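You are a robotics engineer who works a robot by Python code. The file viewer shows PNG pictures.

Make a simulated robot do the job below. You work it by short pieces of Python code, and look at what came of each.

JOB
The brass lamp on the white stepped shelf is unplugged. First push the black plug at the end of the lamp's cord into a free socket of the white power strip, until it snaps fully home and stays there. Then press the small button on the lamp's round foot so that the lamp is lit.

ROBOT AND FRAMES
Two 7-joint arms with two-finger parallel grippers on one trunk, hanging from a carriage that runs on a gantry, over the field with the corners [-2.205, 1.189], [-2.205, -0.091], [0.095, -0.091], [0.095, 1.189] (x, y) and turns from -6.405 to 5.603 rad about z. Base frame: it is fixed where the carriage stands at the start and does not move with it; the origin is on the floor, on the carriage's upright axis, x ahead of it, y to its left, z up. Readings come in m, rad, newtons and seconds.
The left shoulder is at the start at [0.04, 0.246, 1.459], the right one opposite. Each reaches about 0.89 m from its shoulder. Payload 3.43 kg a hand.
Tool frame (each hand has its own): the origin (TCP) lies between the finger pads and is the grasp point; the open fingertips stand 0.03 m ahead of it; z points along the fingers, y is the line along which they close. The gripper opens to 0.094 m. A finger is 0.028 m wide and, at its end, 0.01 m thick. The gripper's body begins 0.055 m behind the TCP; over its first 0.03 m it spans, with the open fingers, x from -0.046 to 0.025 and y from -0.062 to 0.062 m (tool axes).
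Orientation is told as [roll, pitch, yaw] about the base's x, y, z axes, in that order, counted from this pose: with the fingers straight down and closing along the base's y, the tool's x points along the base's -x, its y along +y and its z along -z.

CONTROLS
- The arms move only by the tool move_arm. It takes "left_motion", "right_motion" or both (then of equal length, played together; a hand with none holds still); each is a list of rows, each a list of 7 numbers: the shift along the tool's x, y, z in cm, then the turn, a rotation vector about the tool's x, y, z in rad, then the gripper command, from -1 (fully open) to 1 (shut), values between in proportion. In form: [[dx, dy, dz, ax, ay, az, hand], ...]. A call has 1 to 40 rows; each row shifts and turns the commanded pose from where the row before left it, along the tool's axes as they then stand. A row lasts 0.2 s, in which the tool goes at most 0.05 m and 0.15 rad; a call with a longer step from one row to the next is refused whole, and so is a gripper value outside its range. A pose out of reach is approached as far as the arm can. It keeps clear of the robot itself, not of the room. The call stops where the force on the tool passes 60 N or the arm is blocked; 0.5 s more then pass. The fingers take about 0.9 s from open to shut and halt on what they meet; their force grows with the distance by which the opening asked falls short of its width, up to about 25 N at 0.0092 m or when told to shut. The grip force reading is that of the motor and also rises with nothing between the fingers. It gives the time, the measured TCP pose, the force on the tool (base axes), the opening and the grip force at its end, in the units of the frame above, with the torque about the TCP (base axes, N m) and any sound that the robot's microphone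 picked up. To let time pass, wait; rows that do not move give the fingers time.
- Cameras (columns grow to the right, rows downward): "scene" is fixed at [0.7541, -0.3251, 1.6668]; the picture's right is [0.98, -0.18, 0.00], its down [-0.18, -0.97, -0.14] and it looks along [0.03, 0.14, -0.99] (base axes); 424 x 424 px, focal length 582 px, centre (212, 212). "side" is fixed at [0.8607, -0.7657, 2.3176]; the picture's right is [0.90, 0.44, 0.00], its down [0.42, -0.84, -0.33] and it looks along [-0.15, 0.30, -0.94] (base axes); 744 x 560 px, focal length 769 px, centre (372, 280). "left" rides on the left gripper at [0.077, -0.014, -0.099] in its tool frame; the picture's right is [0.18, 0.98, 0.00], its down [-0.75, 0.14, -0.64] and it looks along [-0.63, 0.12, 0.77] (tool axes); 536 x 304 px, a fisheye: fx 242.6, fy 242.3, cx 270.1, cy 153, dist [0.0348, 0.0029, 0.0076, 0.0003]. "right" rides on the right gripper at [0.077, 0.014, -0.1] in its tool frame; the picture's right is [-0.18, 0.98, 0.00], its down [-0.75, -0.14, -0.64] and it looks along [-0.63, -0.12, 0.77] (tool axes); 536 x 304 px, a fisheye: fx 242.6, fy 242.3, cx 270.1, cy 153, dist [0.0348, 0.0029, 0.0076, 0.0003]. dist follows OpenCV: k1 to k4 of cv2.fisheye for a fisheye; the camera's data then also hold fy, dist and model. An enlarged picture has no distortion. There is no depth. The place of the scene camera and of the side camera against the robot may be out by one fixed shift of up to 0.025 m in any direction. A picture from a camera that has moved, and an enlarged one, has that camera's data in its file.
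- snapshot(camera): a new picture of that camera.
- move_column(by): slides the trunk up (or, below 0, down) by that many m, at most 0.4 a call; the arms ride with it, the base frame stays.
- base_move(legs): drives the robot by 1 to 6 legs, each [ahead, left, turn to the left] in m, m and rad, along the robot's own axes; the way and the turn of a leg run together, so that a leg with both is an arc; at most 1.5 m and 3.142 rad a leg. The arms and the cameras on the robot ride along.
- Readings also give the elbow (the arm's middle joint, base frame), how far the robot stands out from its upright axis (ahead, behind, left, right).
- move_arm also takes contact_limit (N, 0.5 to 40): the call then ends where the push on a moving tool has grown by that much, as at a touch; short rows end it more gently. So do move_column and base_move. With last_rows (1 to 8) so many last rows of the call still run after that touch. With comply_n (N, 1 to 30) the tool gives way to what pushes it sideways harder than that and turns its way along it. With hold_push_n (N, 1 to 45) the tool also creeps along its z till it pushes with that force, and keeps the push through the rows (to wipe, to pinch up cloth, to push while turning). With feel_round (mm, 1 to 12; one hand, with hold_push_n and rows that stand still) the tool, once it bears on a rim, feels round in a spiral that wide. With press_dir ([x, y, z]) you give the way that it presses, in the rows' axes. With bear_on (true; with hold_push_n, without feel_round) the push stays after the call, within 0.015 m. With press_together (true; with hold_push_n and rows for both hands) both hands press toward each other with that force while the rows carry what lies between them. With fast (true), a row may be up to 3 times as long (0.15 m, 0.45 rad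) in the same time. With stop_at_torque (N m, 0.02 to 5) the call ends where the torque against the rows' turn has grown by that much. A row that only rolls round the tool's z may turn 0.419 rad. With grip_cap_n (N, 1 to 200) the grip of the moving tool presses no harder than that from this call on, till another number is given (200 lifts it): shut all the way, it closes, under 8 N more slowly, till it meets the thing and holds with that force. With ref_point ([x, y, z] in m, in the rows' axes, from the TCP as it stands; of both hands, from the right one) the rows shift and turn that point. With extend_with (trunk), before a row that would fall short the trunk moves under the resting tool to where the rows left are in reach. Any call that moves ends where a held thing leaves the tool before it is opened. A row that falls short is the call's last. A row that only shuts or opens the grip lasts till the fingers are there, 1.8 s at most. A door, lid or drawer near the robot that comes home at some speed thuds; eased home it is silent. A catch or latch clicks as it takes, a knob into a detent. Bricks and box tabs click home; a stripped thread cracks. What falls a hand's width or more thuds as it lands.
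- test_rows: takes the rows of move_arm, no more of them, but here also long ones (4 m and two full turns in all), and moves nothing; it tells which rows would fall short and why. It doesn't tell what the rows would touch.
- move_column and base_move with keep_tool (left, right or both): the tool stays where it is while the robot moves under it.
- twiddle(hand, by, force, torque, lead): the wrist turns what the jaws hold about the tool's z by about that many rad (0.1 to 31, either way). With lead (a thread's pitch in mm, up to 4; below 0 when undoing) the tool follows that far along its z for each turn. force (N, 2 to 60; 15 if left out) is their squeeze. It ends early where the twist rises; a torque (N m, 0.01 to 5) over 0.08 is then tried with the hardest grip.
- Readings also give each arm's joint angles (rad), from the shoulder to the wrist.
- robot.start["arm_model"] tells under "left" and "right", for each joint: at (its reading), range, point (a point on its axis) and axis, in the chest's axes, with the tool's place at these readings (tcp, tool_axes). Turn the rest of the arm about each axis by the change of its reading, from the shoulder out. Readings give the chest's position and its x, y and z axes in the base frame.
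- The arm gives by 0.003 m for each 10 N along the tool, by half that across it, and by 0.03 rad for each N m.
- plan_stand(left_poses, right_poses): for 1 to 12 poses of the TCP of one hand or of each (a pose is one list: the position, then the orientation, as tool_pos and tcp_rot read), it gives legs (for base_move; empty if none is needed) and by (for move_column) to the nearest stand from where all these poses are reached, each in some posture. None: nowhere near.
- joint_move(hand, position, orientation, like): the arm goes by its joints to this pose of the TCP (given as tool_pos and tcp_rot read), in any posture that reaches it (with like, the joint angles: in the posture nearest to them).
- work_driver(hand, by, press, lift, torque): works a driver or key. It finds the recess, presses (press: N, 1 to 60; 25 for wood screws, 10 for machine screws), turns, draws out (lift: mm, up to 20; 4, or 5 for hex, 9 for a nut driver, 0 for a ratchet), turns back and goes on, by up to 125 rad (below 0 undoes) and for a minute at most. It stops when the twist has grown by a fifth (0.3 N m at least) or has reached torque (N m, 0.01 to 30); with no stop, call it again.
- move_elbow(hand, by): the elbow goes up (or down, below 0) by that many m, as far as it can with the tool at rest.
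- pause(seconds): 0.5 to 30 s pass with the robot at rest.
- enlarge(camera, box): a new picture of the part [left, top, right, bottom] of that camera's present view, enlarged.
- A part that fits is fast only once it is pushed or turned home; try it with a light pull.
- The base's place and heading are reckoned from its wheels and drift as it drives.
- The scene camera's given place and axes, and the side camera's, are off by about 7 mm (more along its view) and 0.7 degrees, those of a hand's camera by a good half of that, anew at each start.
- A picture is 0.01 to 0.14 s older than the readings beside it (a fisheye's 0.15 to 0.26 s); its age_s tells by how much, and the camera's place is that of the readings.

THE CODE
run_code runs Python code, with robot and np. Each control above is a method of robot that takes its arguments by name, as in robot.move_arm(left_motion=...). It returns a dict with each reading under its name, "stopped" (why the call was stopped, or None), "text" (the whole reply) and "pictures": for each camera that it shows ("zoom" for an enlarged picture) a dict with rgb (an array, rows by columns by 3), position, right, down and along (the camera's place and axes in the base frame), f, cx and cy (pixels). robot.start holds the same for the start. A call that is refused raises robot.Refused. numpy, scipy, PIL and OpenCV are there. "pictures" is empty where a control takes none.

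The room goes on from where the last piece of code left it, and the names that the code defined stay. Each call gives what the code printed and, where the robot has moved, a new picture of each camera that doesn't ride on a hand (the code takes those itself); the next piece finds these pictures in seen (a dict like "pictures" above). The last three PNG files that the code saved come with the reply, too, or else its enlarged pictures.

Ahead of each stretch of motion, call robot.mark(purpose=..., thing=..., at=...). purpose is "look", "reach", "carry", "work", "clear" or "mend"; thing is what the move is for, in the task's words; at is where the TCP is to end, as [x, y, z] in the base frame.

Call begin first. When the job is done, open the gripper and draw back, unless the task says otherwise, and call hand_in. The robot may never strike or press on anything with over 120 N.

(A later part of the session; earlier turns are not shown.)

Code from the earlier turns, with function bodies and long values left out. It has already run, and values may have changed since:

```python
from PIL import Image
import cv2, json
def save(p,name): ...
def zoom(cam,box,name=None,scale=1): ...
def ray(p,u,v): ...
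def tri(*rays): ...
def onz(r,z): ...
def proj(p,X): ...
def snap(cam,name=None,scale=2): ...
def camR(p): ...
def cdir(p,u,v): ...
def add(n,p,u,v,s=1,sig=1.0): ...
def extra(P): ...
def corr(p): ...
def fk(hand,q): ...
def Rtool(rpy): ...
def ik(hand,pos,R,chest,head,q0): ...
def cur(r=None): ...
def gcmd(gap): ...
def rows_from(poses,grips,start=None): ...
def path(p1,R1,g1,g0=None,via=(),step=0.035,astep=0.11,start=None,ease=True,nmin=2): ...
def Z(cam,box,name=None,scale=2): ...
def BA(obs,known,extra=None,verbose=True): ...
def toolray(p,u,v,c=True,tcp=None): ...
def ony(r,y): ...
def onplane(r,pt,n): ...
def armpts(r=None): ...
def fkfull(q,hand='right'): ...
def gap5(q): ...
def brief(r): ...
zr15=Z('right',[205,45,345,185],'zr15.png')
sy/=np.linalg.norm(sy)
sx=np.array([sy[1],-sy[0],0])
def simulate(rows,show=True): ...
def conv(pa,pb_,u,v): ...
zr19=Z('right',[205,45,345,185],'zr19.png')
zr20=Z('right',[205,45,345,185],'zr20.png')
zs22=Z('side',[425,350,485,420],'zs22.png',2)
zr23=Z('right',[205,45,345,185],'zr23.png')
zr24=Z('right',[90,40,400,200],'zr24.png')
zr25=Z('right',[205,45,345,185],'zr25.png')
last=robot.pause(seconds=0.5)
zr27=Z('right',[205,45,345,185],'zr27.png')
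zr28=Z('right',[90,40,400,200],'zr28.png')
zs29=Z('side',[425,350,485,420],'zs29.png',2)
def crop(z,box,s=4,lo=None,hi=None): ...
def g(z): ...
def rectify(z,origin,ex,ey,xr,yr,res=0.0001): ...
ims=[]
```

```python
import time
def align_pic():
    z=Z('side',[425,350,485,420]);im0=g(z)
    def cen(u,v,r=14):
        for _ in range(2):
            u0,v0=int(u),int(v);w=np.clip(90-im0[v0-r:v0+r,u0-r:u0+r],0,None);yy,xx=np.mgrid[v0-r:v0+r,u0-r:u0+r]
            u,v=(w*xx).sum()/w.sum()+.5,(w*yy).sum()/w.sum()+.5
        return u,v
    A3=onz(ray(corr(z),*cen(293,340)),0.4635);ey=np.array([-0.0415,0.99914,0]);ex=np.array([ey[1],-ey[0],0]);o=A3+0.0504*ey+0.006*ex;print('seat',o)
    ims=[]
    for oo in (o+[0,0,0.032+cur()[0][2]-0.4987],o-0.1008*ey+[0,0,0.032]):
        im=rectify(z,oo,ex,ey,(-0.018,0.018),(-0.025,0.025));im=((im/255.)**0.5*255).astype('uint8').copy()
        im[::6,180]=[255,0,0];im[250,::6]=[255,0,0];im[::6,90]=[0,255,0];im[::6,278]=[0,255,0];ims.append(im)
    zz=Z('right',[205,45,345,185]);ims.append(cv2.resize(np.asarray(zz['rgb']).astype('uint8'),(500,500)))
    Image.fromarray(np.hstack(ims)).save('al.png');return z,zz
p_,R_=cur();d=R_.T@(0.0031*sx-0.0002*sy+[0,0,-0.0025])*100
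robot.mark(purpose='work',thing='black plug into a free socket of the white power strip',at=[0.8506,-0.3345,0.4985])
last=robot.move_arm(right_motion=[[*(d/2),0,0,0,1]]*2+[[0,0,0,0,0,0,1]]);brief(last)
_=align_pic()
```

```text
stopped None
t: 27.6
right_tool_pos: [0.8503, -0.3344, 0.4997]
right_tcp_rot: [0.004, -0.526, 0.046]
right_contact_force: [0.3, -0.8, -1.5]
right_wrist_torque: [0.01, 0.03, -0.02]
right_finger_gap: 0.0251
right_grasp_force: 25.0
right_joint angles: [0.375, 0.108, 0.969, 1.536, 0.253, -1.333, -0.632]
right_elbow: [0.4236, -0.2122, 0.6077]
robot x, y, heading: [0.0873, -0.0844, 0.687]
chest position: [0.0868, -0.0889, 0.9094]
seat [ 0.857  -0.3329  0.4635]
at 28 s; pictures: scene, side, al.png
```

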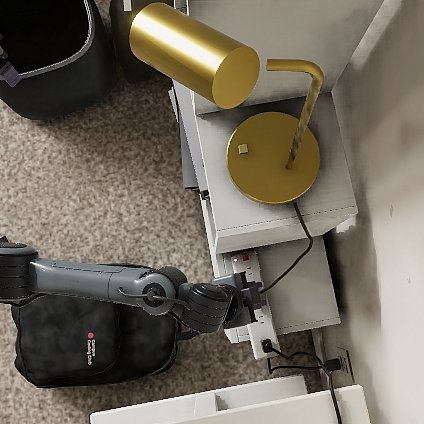

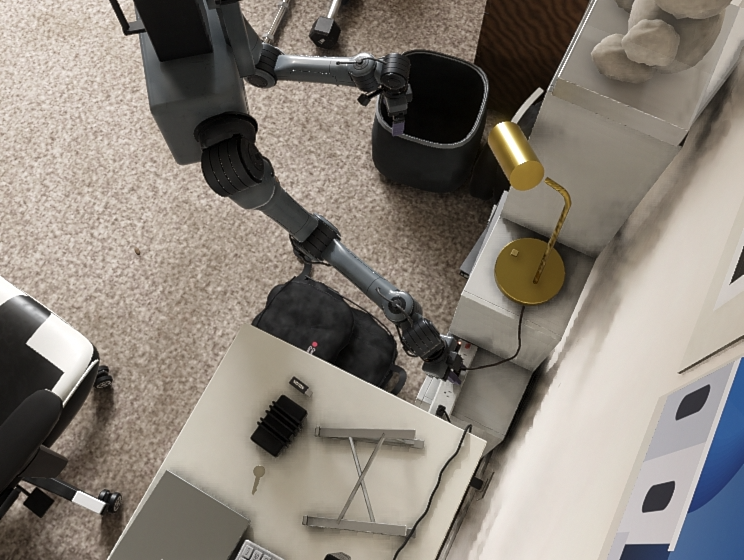

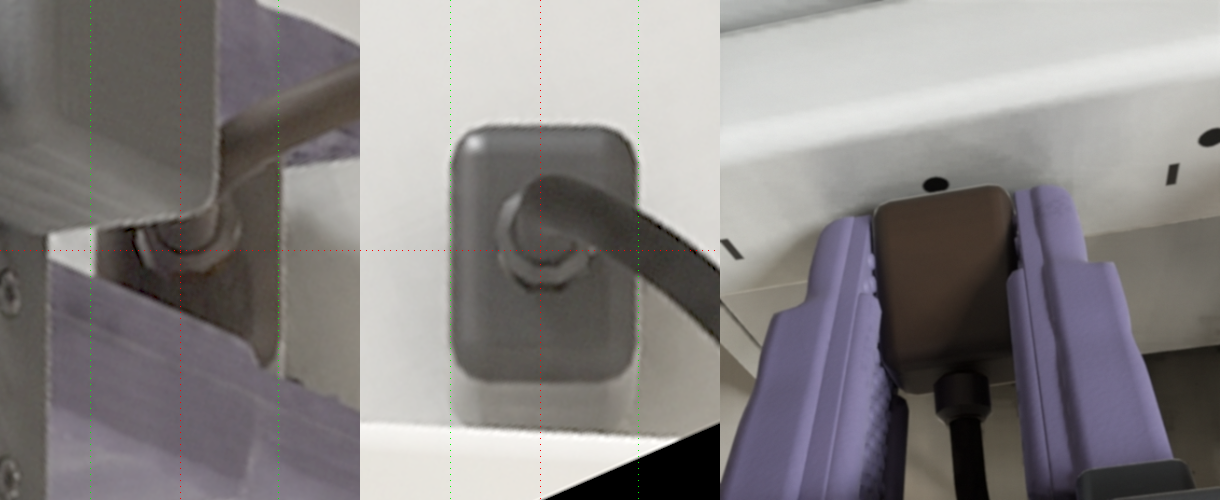

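```python
robot.mark(purpose='work',thing='black plug into a free socket of the white power strip',at=[0.850,-0.3345,0.4975])
last=robot.move_arm(right_motion=[[0,0,0,0,0,0,1]]*7,hold_push_n=35,press_dir=[0.59,0,0.807]);print(last['text'])
_=align_pic()
zr30=Z('right',[90,40,400,200],'zr30.png');zr31=Z('right',[205,45,345,185],'zr31.png')
```

```text
t: 29.2
left_tool_pos: [0.4049, 0.2525, 0.474]
left_tcp_rot: [0.001, 0.001, 0.687]
left_contact_force: [-0.3, 0.7, -0.4]
left_mean force: [-0.11, 0.12, 0.19]
left_wrist_torque: [0.0, 0.02, -0.02]
left_finger_gap: 0.094
left_grasp_force: 0.1
left_joint angles: [0.204, -0.073, -0.426, 1.658, 0.059, -1.874, 0.375]
left_elbow: [0.06, 0.1597, 0.5856]
right_tool_pos: [0.8499, -0.3333, 0.498]
right_tcp_rot: [0.002, -0.534, 0.046]
right_contact_force: [-10.3, 5.2, 35.4]
right_mean force: [-7.34, 2.87, 24.5]
right_wrist_torque: [0.07, 0.33, -0.03]
right_finger_gap: 0.0251
right_grasp_force: 25.1
right_joint angles: [0.372, 0.098, 0.979, 1.541, 0.243, -1.319, -0.635]
right_elbow: [0.4183, -0.2097, 0.6058]
right joints allow a turn about the tool's z of: [5.934, -4.887]
trunk travel left (down, up): [-0.063, 0.718]
robot x, y, heading: [0.0872, -0.0844, 0.687]
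stands out: [0.51, 0.094, 0.307, 0.709]
chest position: [0.0899, -0.0883, 0.91]
chest axes: [[0.7728, 0.6346, 0.0007], [-0.6346, 0.7728, -0.0007], [-0.001, 0.0001, 1.0]]
seat [ 0.8571 -0.3329  0.4635]
at 29 s; pictures: scene, side, al.png, zr30.png, zr31.png
```

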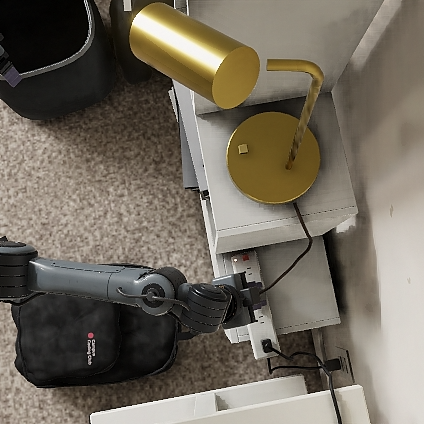

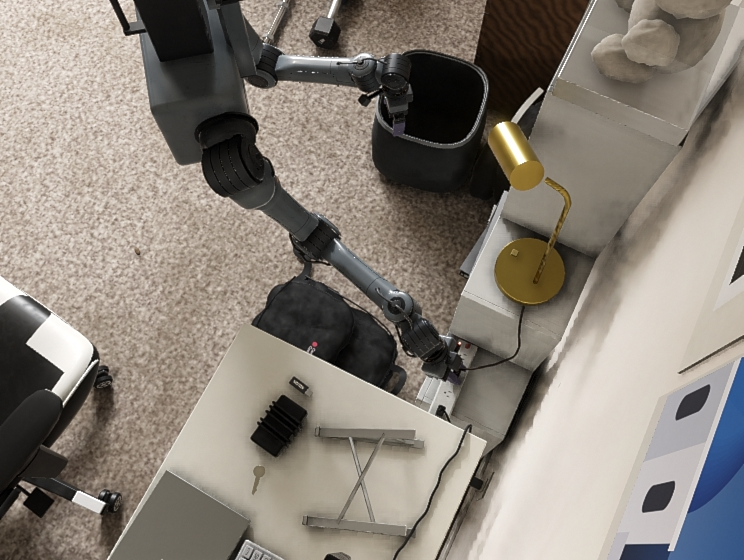

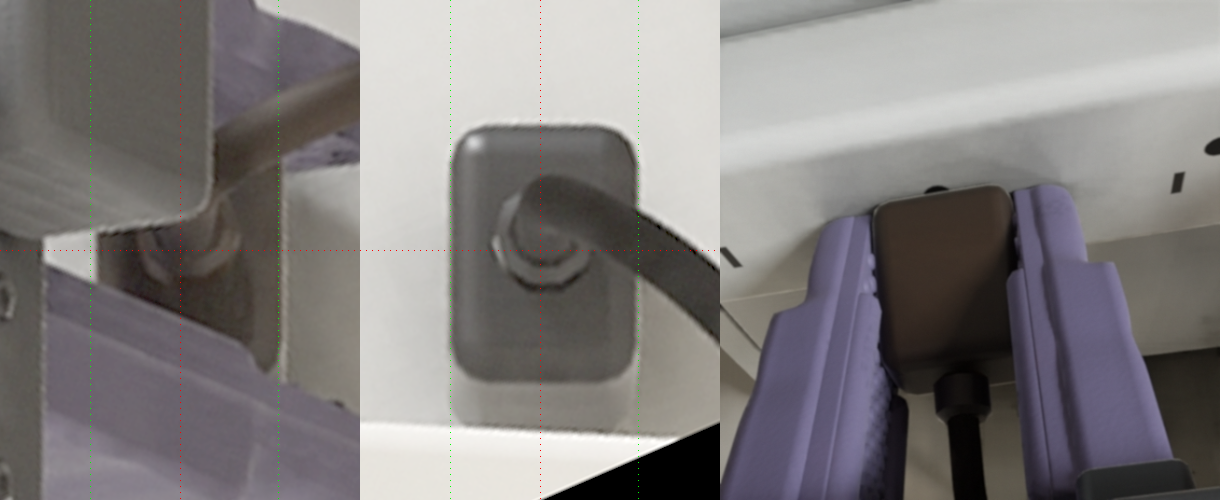

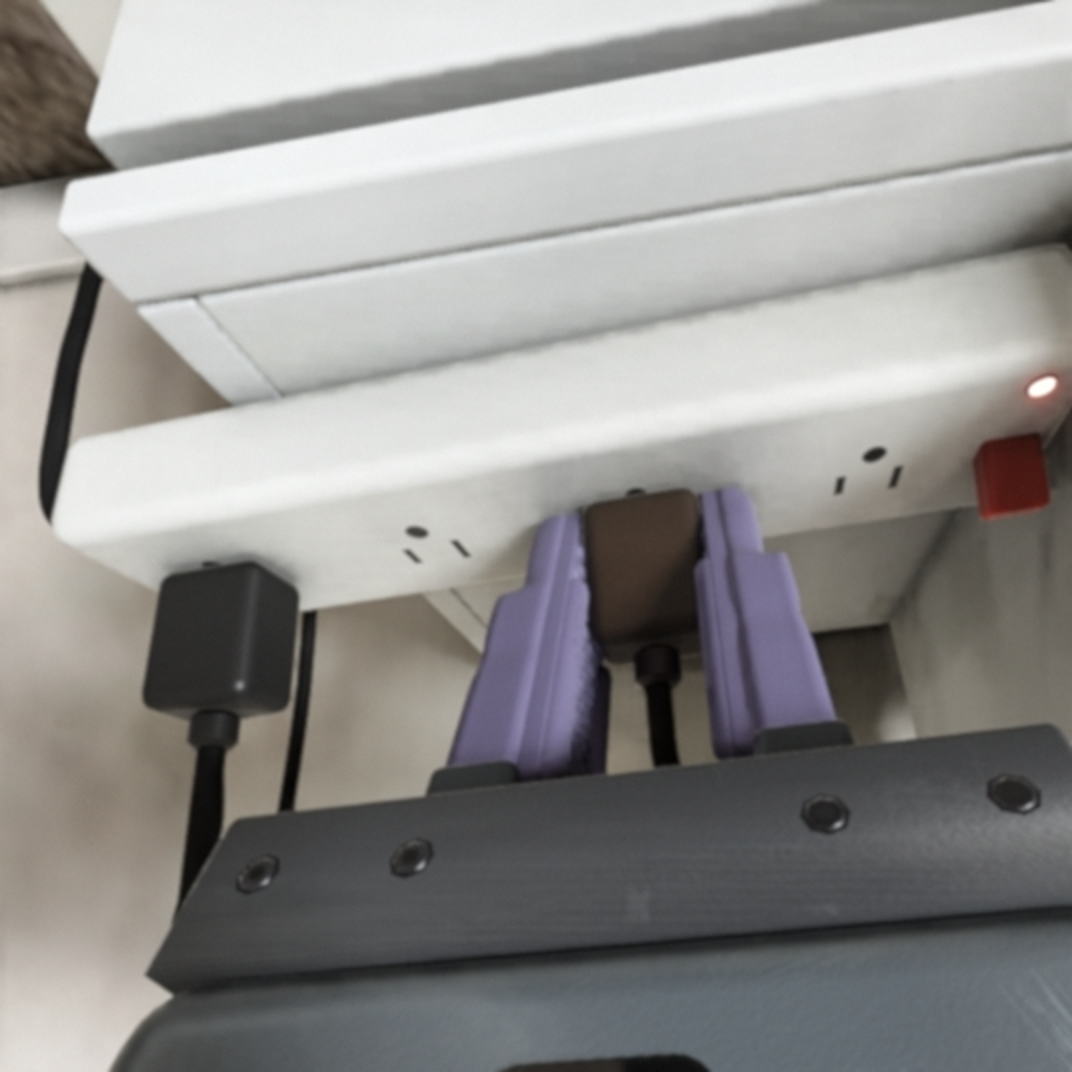

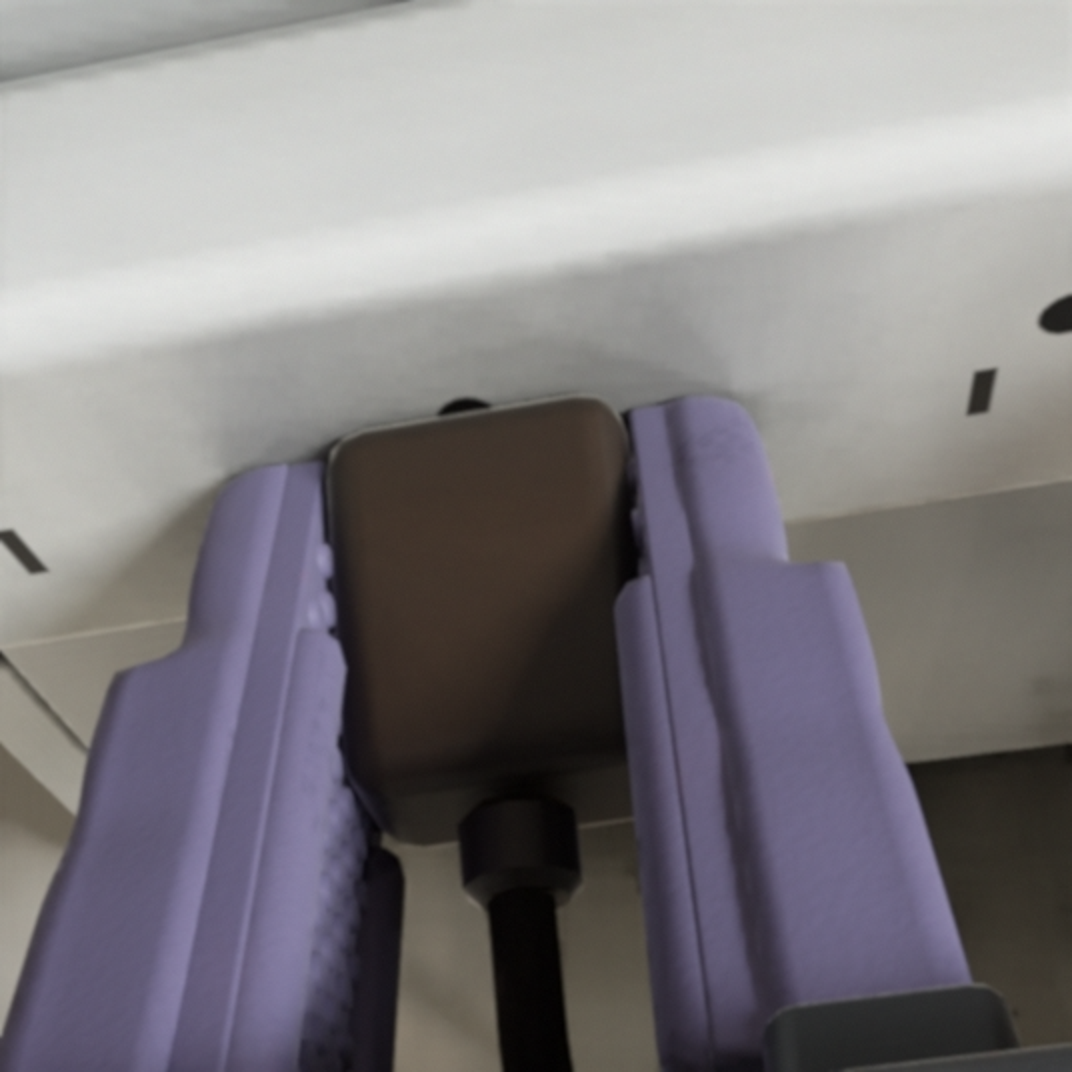

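```python
for n,z in (('lift',zr27),('press35',zr31)):
    im=g(z);out=[]
    for (c0,c1,r0,r1) in [(205,215,412,432),(298,308,402,422),(270,274,192,212)]:
        pr=im[r0:r1,c0:c1].mean(1);d=np.abs(np.diff(pr))**2;out.append(round(r0+(d*np.arange(len(d))).sum()/d.sum(),2))
    print(n,out)
robot.mark(purpose='work',thing='black plug (light pull to check that it holds)',at=[0.850,-0.334,0.502])
u=-np.array([0.59,0,0.807])
last=robot.move_arm(right_motion=[[*(u*0.6),0,0,0,1]]*2+[[*(u*0.3),0,0,0,1]]*2+[[0,0,0,0,0,0,1]]*2);brief(last)
_=align_pic()
zr32=Z('right',[90,40,400,200],'zr32.png')
```

```text
lift [np.float64(421.67), np.float64(409.85), np.float64(200.27)]
press35 [np.float64(421.69), np.float64(410.1), np.float64(200.12)]
stopped None
t: 30.5
right_tool_pos: [0.8507, -0.3333, 0.4984]
right_tcp_rot: [0.003, -0.529, 0.046]
right_contact_force: [0.7, 0.6, 1.9]
right_mean force: [0.1, -0.28, 1.74]
right_wrist_torque: [-0.08, 0.03, -0.05]
right_finger_gap: 0.0251
right_grasp_force: 24.7
right_joint angles: [0.37, 0.105, 0.972, 1.539, 0.246, -1.33, -0.63]
right_elbow: [0.4189, -0.2113, 0.6057]
robot x, y, heading: [0.0872, -0.0844, 0.687]
chest position: [0.0884, -0.088, 0.9096]
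seat [ 0.8574 -0.3332  0.4635]
at 31 s; pictures: scene, side, al.png, zr32.png
```

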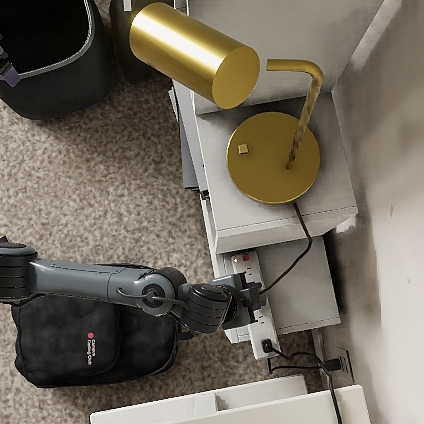

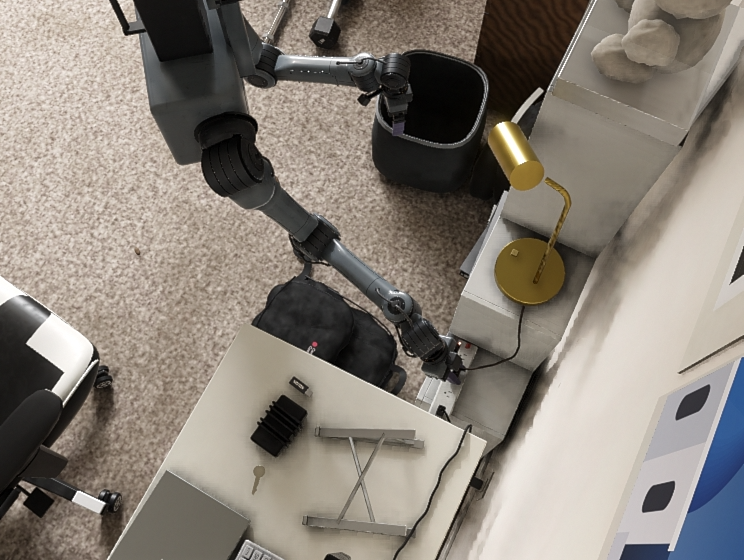

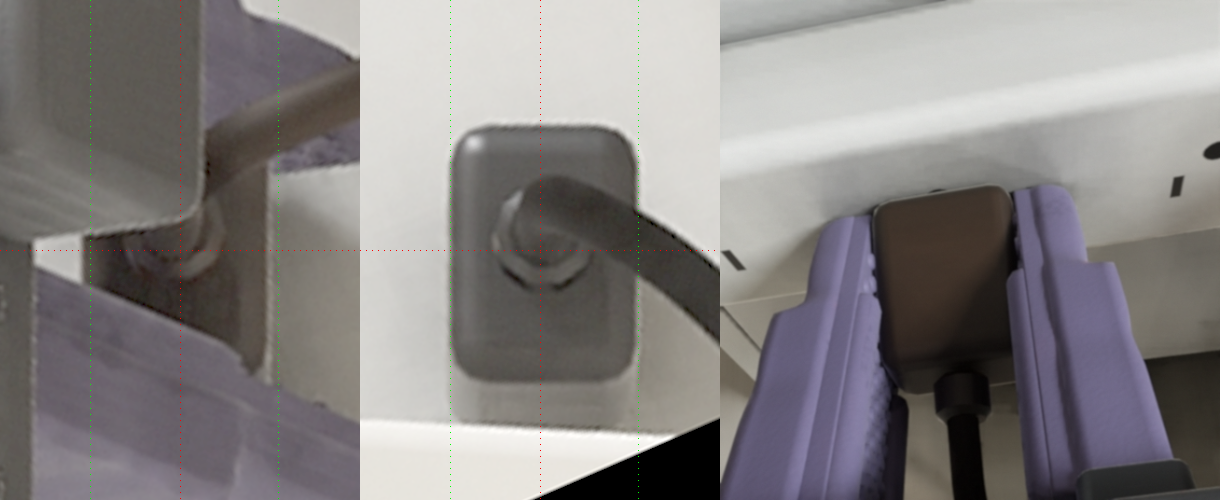

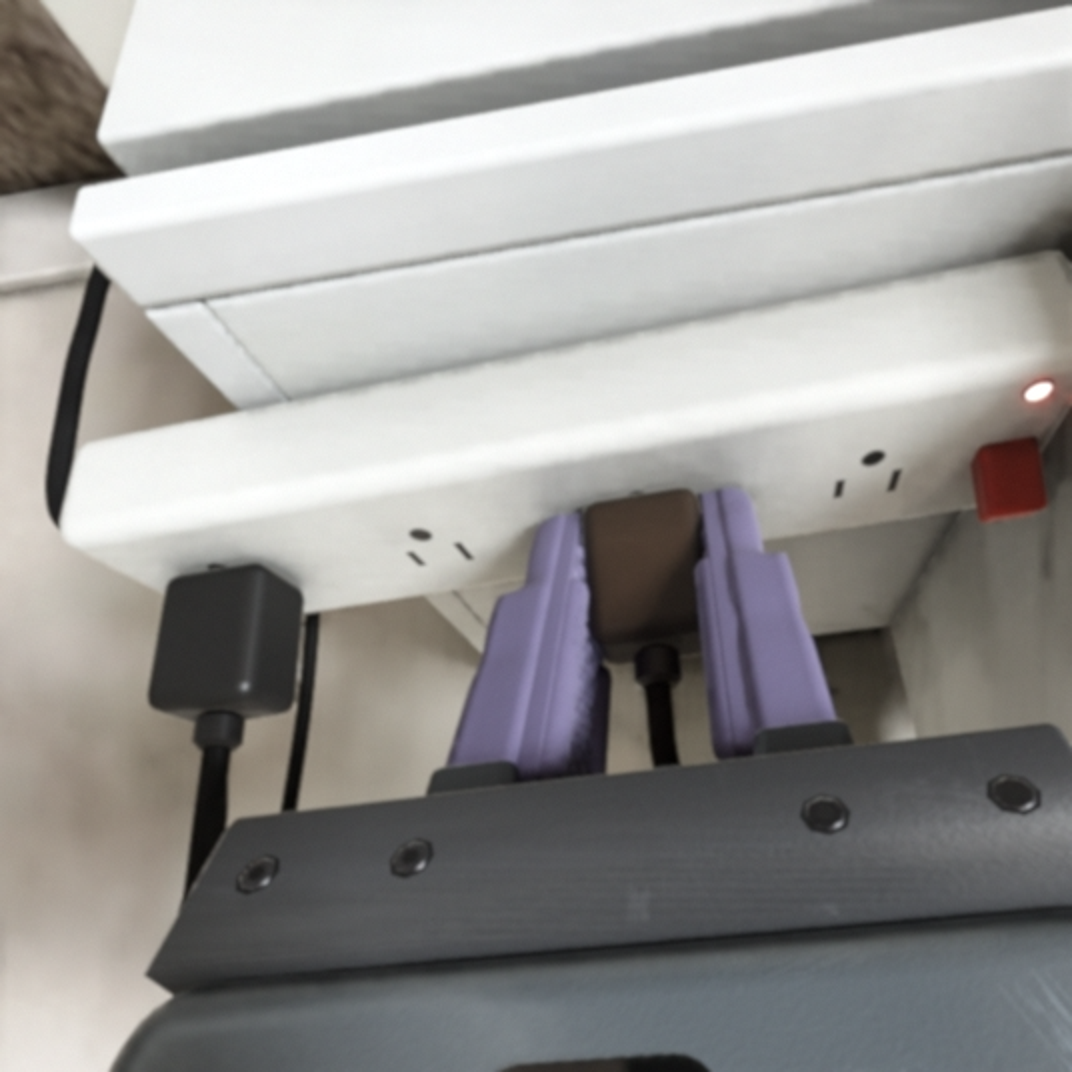

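```python
u=cur()[1].T@np.array([0.1,0,1.])
last=robot.move_arm(right_motion=[[*(u*0.15),0,0,0,1]]*2+[[0,0,0,0,0,0,1]]*3);brief(last)
_=align_pic()
zr33=Z('right',[90,40,400,200],'zr33.png')
```

```text
stopped None
t: 31.6
right_tool_pos: [0.8501, -0.3349, 0.5006]
right_tcp_rot: [0.003, -0.529, 0.046]
right_contact_force: [-0.6, 0.2, -1.6]
right_mean force: [-0.07, 0.19, -1.34]
right_wrist_torque: [0.02, 0.05, -0.03]
right_finger_gap: 0.0251
right_grasp_force: 24.6
right_joint angles: [0.374, 0.11, 0.97, 1.538, 0.246, -1.335, -0.628]
right_elbow: [0.4205, -0.2125, 0.6017]
robot x, y, heading: [0.0873, -0.0844, 0.687]
chest position: [0.088, -0.0879, 0.9096]
seat [ 0.8574 -0.3332  0.4635]
at 32 s; pictures: scene, side, al.png, zr33.png
```

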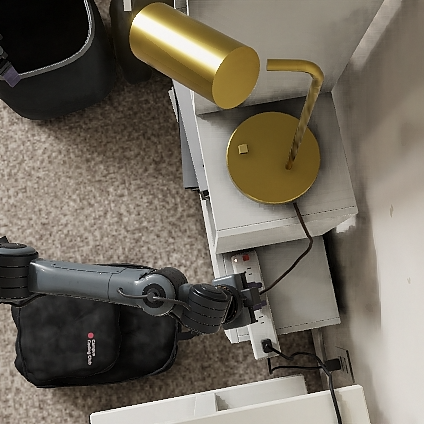

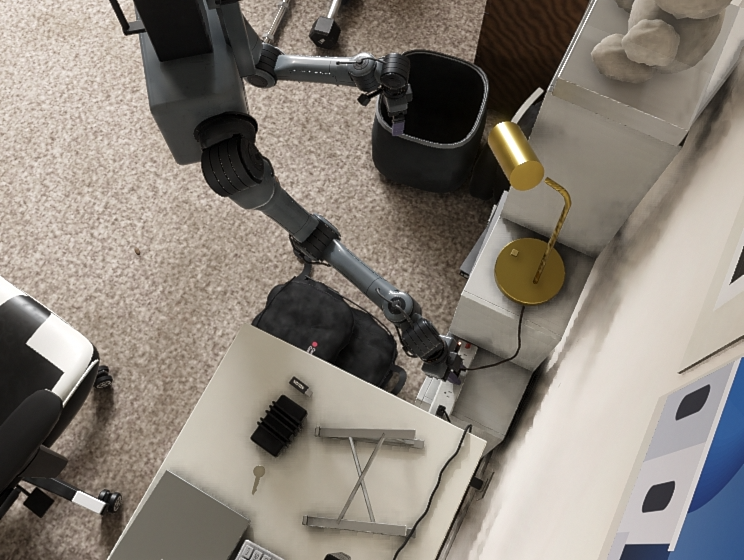

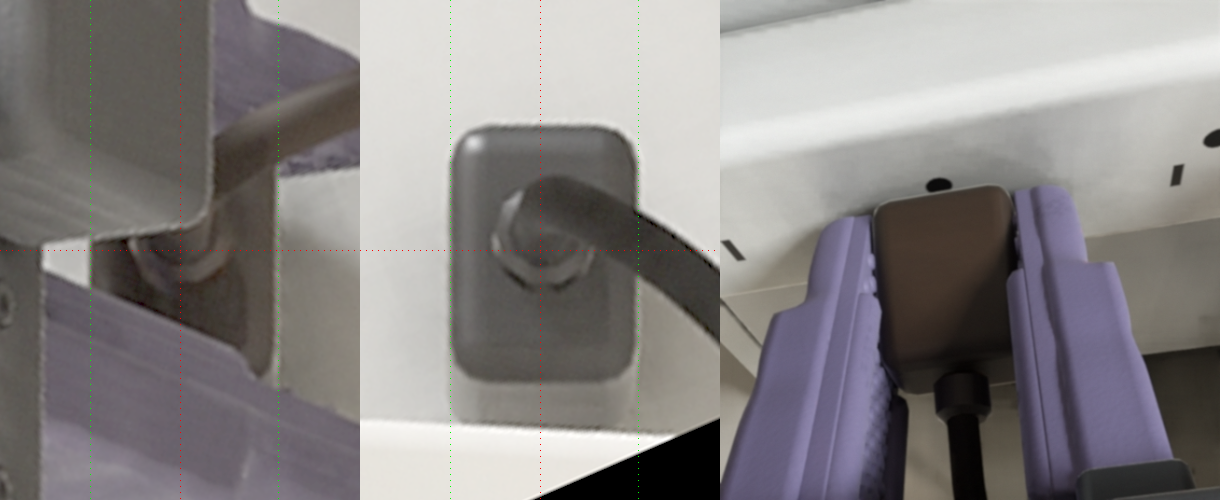

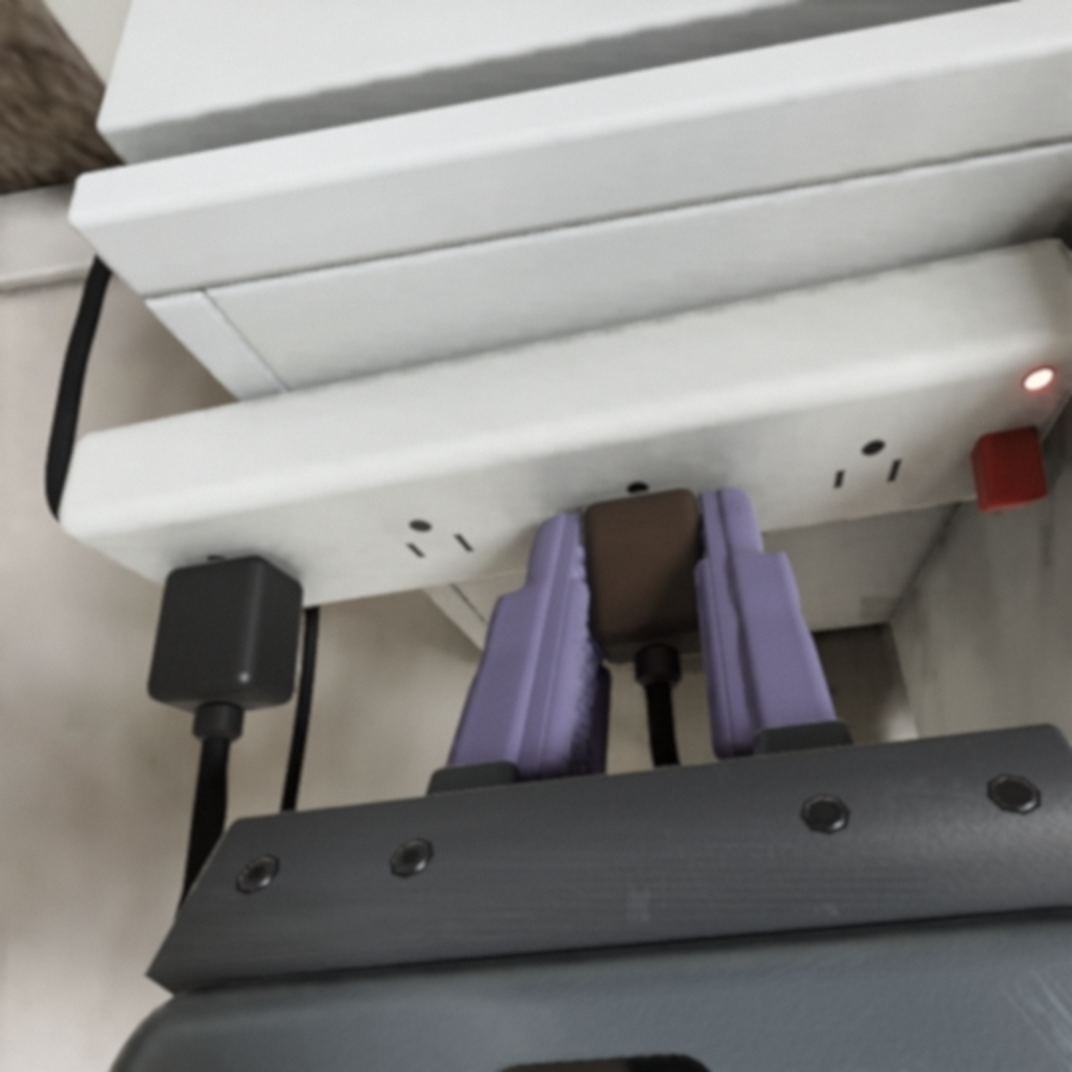

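```python
p_,R_=cur()
dn=R_.T@np.array([0,0.0006,-0.0020])*100;up=R_.T@np.array([0,0,0.0065])*100
go=gcmd(0.034)
robot.mark(purpose='mend',thing='black plug (grip it higher so that the fingertips clear the strip)',at=[float(x) for x in p_+[0,0.0006,0.0045]])
last=robot.move_arm(right_motion=[[*dn,0,0,0,1],[0,0,0,0,0,0,1],[0,0,0,0,0,0,go],[0,0,0,0,0,0,go]]);brief(last)
_=align_pic()
if last['right_finger_gap']>0.030:
    last=robot.move_arm(right_motion=[[*(up/2),0,0,0,go]]*2+[[0,0,0,0,0,0,1]]*3);brief(last)
Image.open('al.png').save('al0.png')
_,zr34=align_pic()
zr35=Z('right',[90,40,400,200],'zr35.png')
```

```text
stopped None
t: 32.7
right_tool_pos: [0.8496, -0.3345, 0.4992]
right_tcp_rot: [0.004, -0.529, 0.043]
right_contact_force: [0.4, -0.3, 0.4]
right_mean force: [-0.03, 0.03, -0.39]
right_wrist_torque: [0.02, -0.02, -0.01]
right_finger_gap: 0.0345
right_grasp_force: 0.9
right_joint angles: [0.374, 0.108, 0.97, 1.536, 0.246, -1.332, -0.628]
right_elbow: [0.4205, -0.2125, 0.6017]
robot x, y, heading: [0.0873, -0.0844, 0.687]
chest position: [0.0882, -0.0879, 0.9096]
seat [ 0.8574 -0.3332  0.4635]
stopped None
t: 34.5
right_tool_pos: [0.8498, -0.3329, 0.5054]
right_tcp_rot: [0.002, -0.526, 0.044]
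right_contact_force: [-0.3, 0.1, -0.3]
right_mean force: [-0.16, -0.61, 0.06]
right_wrist_torque: [0.02, 0.0, -0.04]
right_finger_gap: 0.0306
right_grasp_force: 24.1
right_joint angles: [0.372, 0.113, 0.96, 1.546, 0.253, -1.347, -0.623]
right_elbow: [0.4188, -0.2141, 0.6035]
robot x, y, heading: [0.0873, -0.0844, 0.687]
chest position: [0.0881, -0.088, 0.9096]
seat [ 0.8574 -0.3332  0.4635]
at 35 s; pictures: scene, side, al0.png, al.png, zr35.png
```

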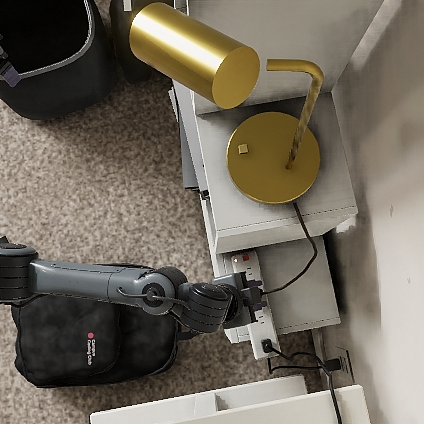

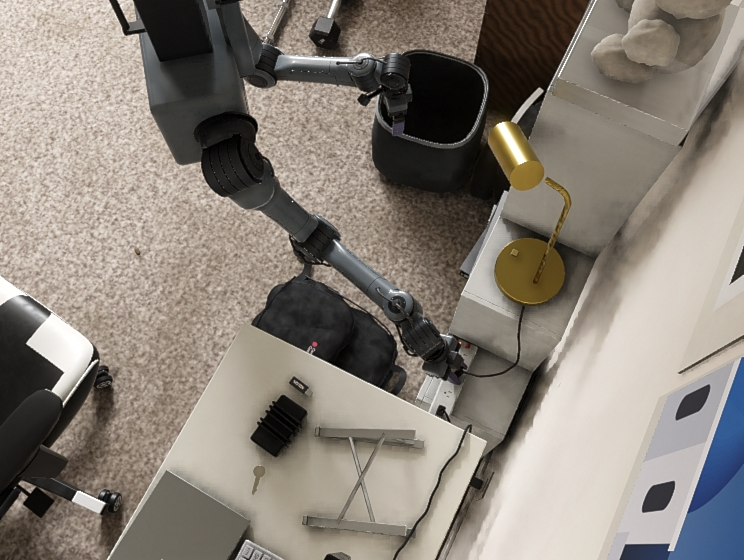

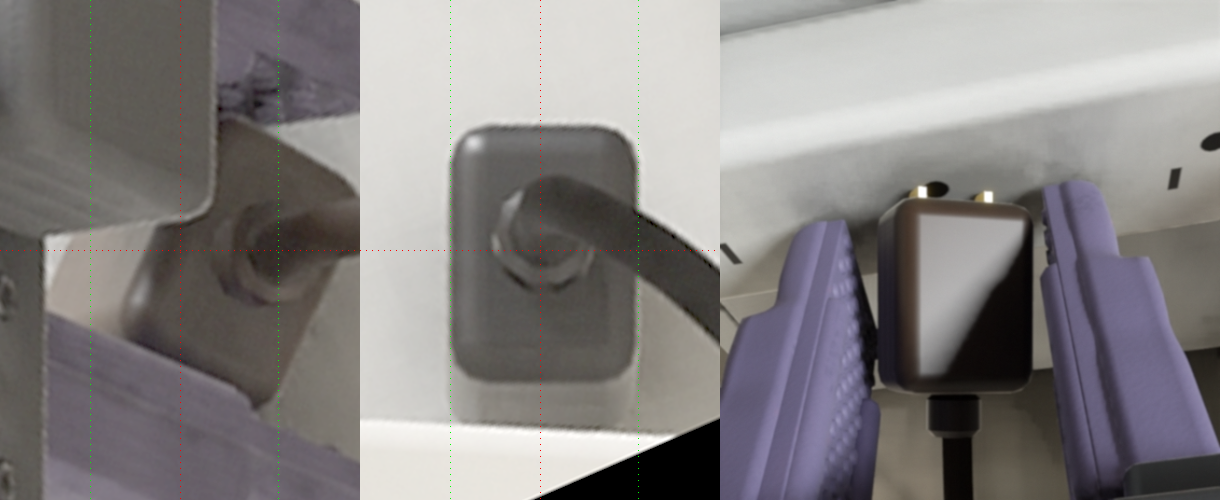

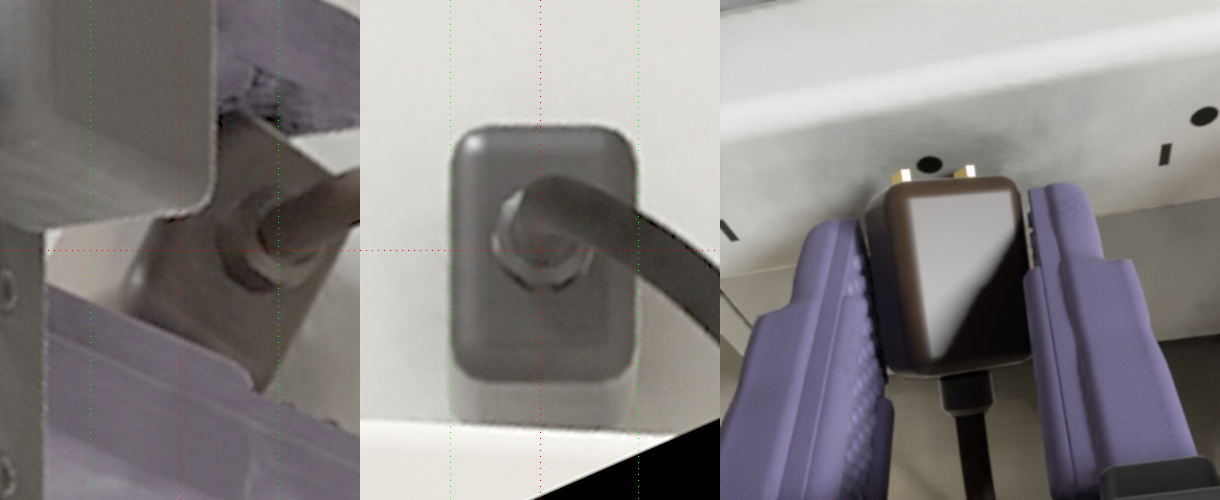

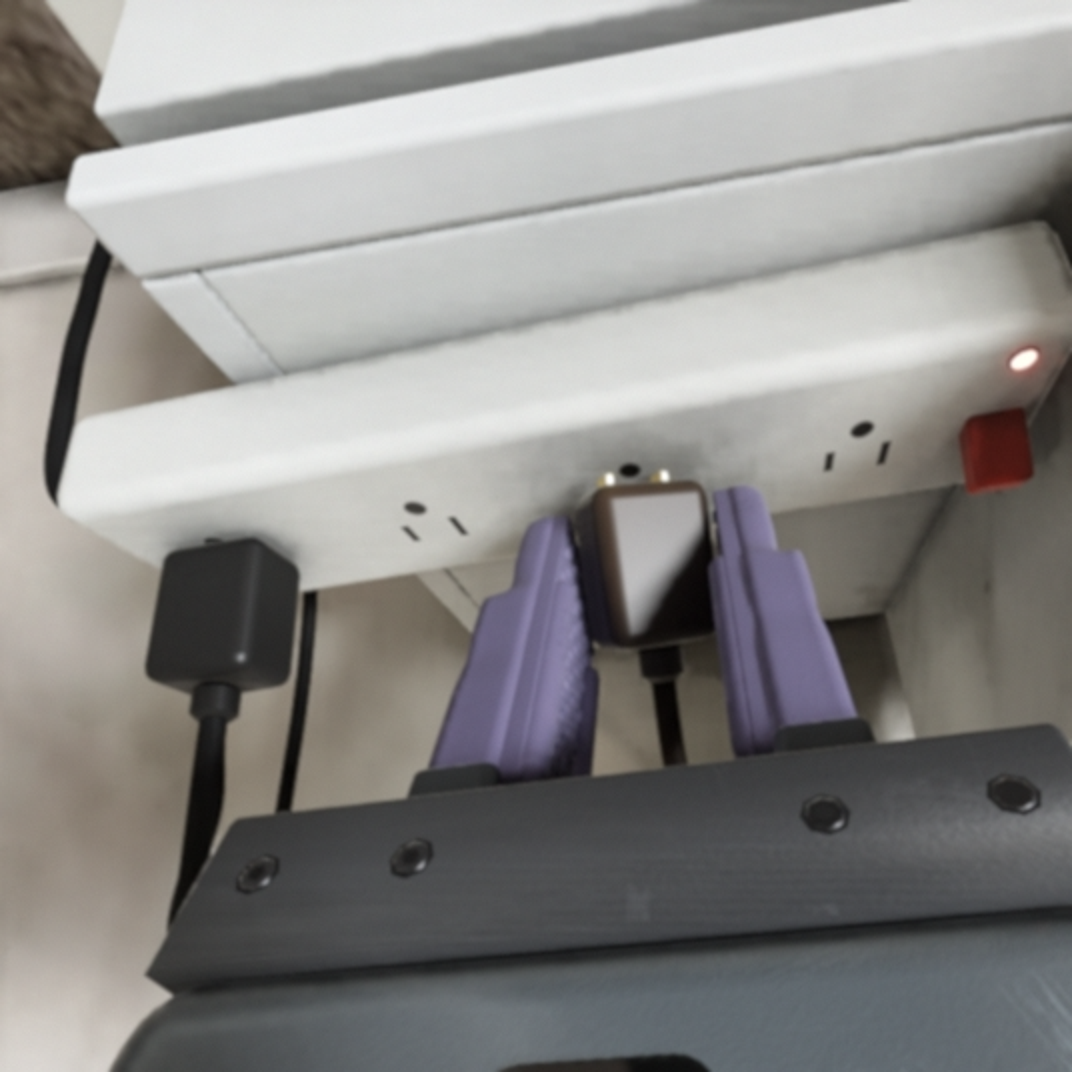

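```python
zr36=Z('right',[230,75,310,155],'zr36.png')
zs37=Z('side',[438,355,474,391]);Image.fromarray(((np.asarray(zs37['rgb'])/255.)**0.55*255).astype('uint8')).resize((1488,1120),Image.BICUBIC).save('zs37.png')
zc38=Z('scene',[230,190,350,330],'zc38.png')
```

```text
at 35 s; pictures: zr36.png, zs37.png, zc38.png
```

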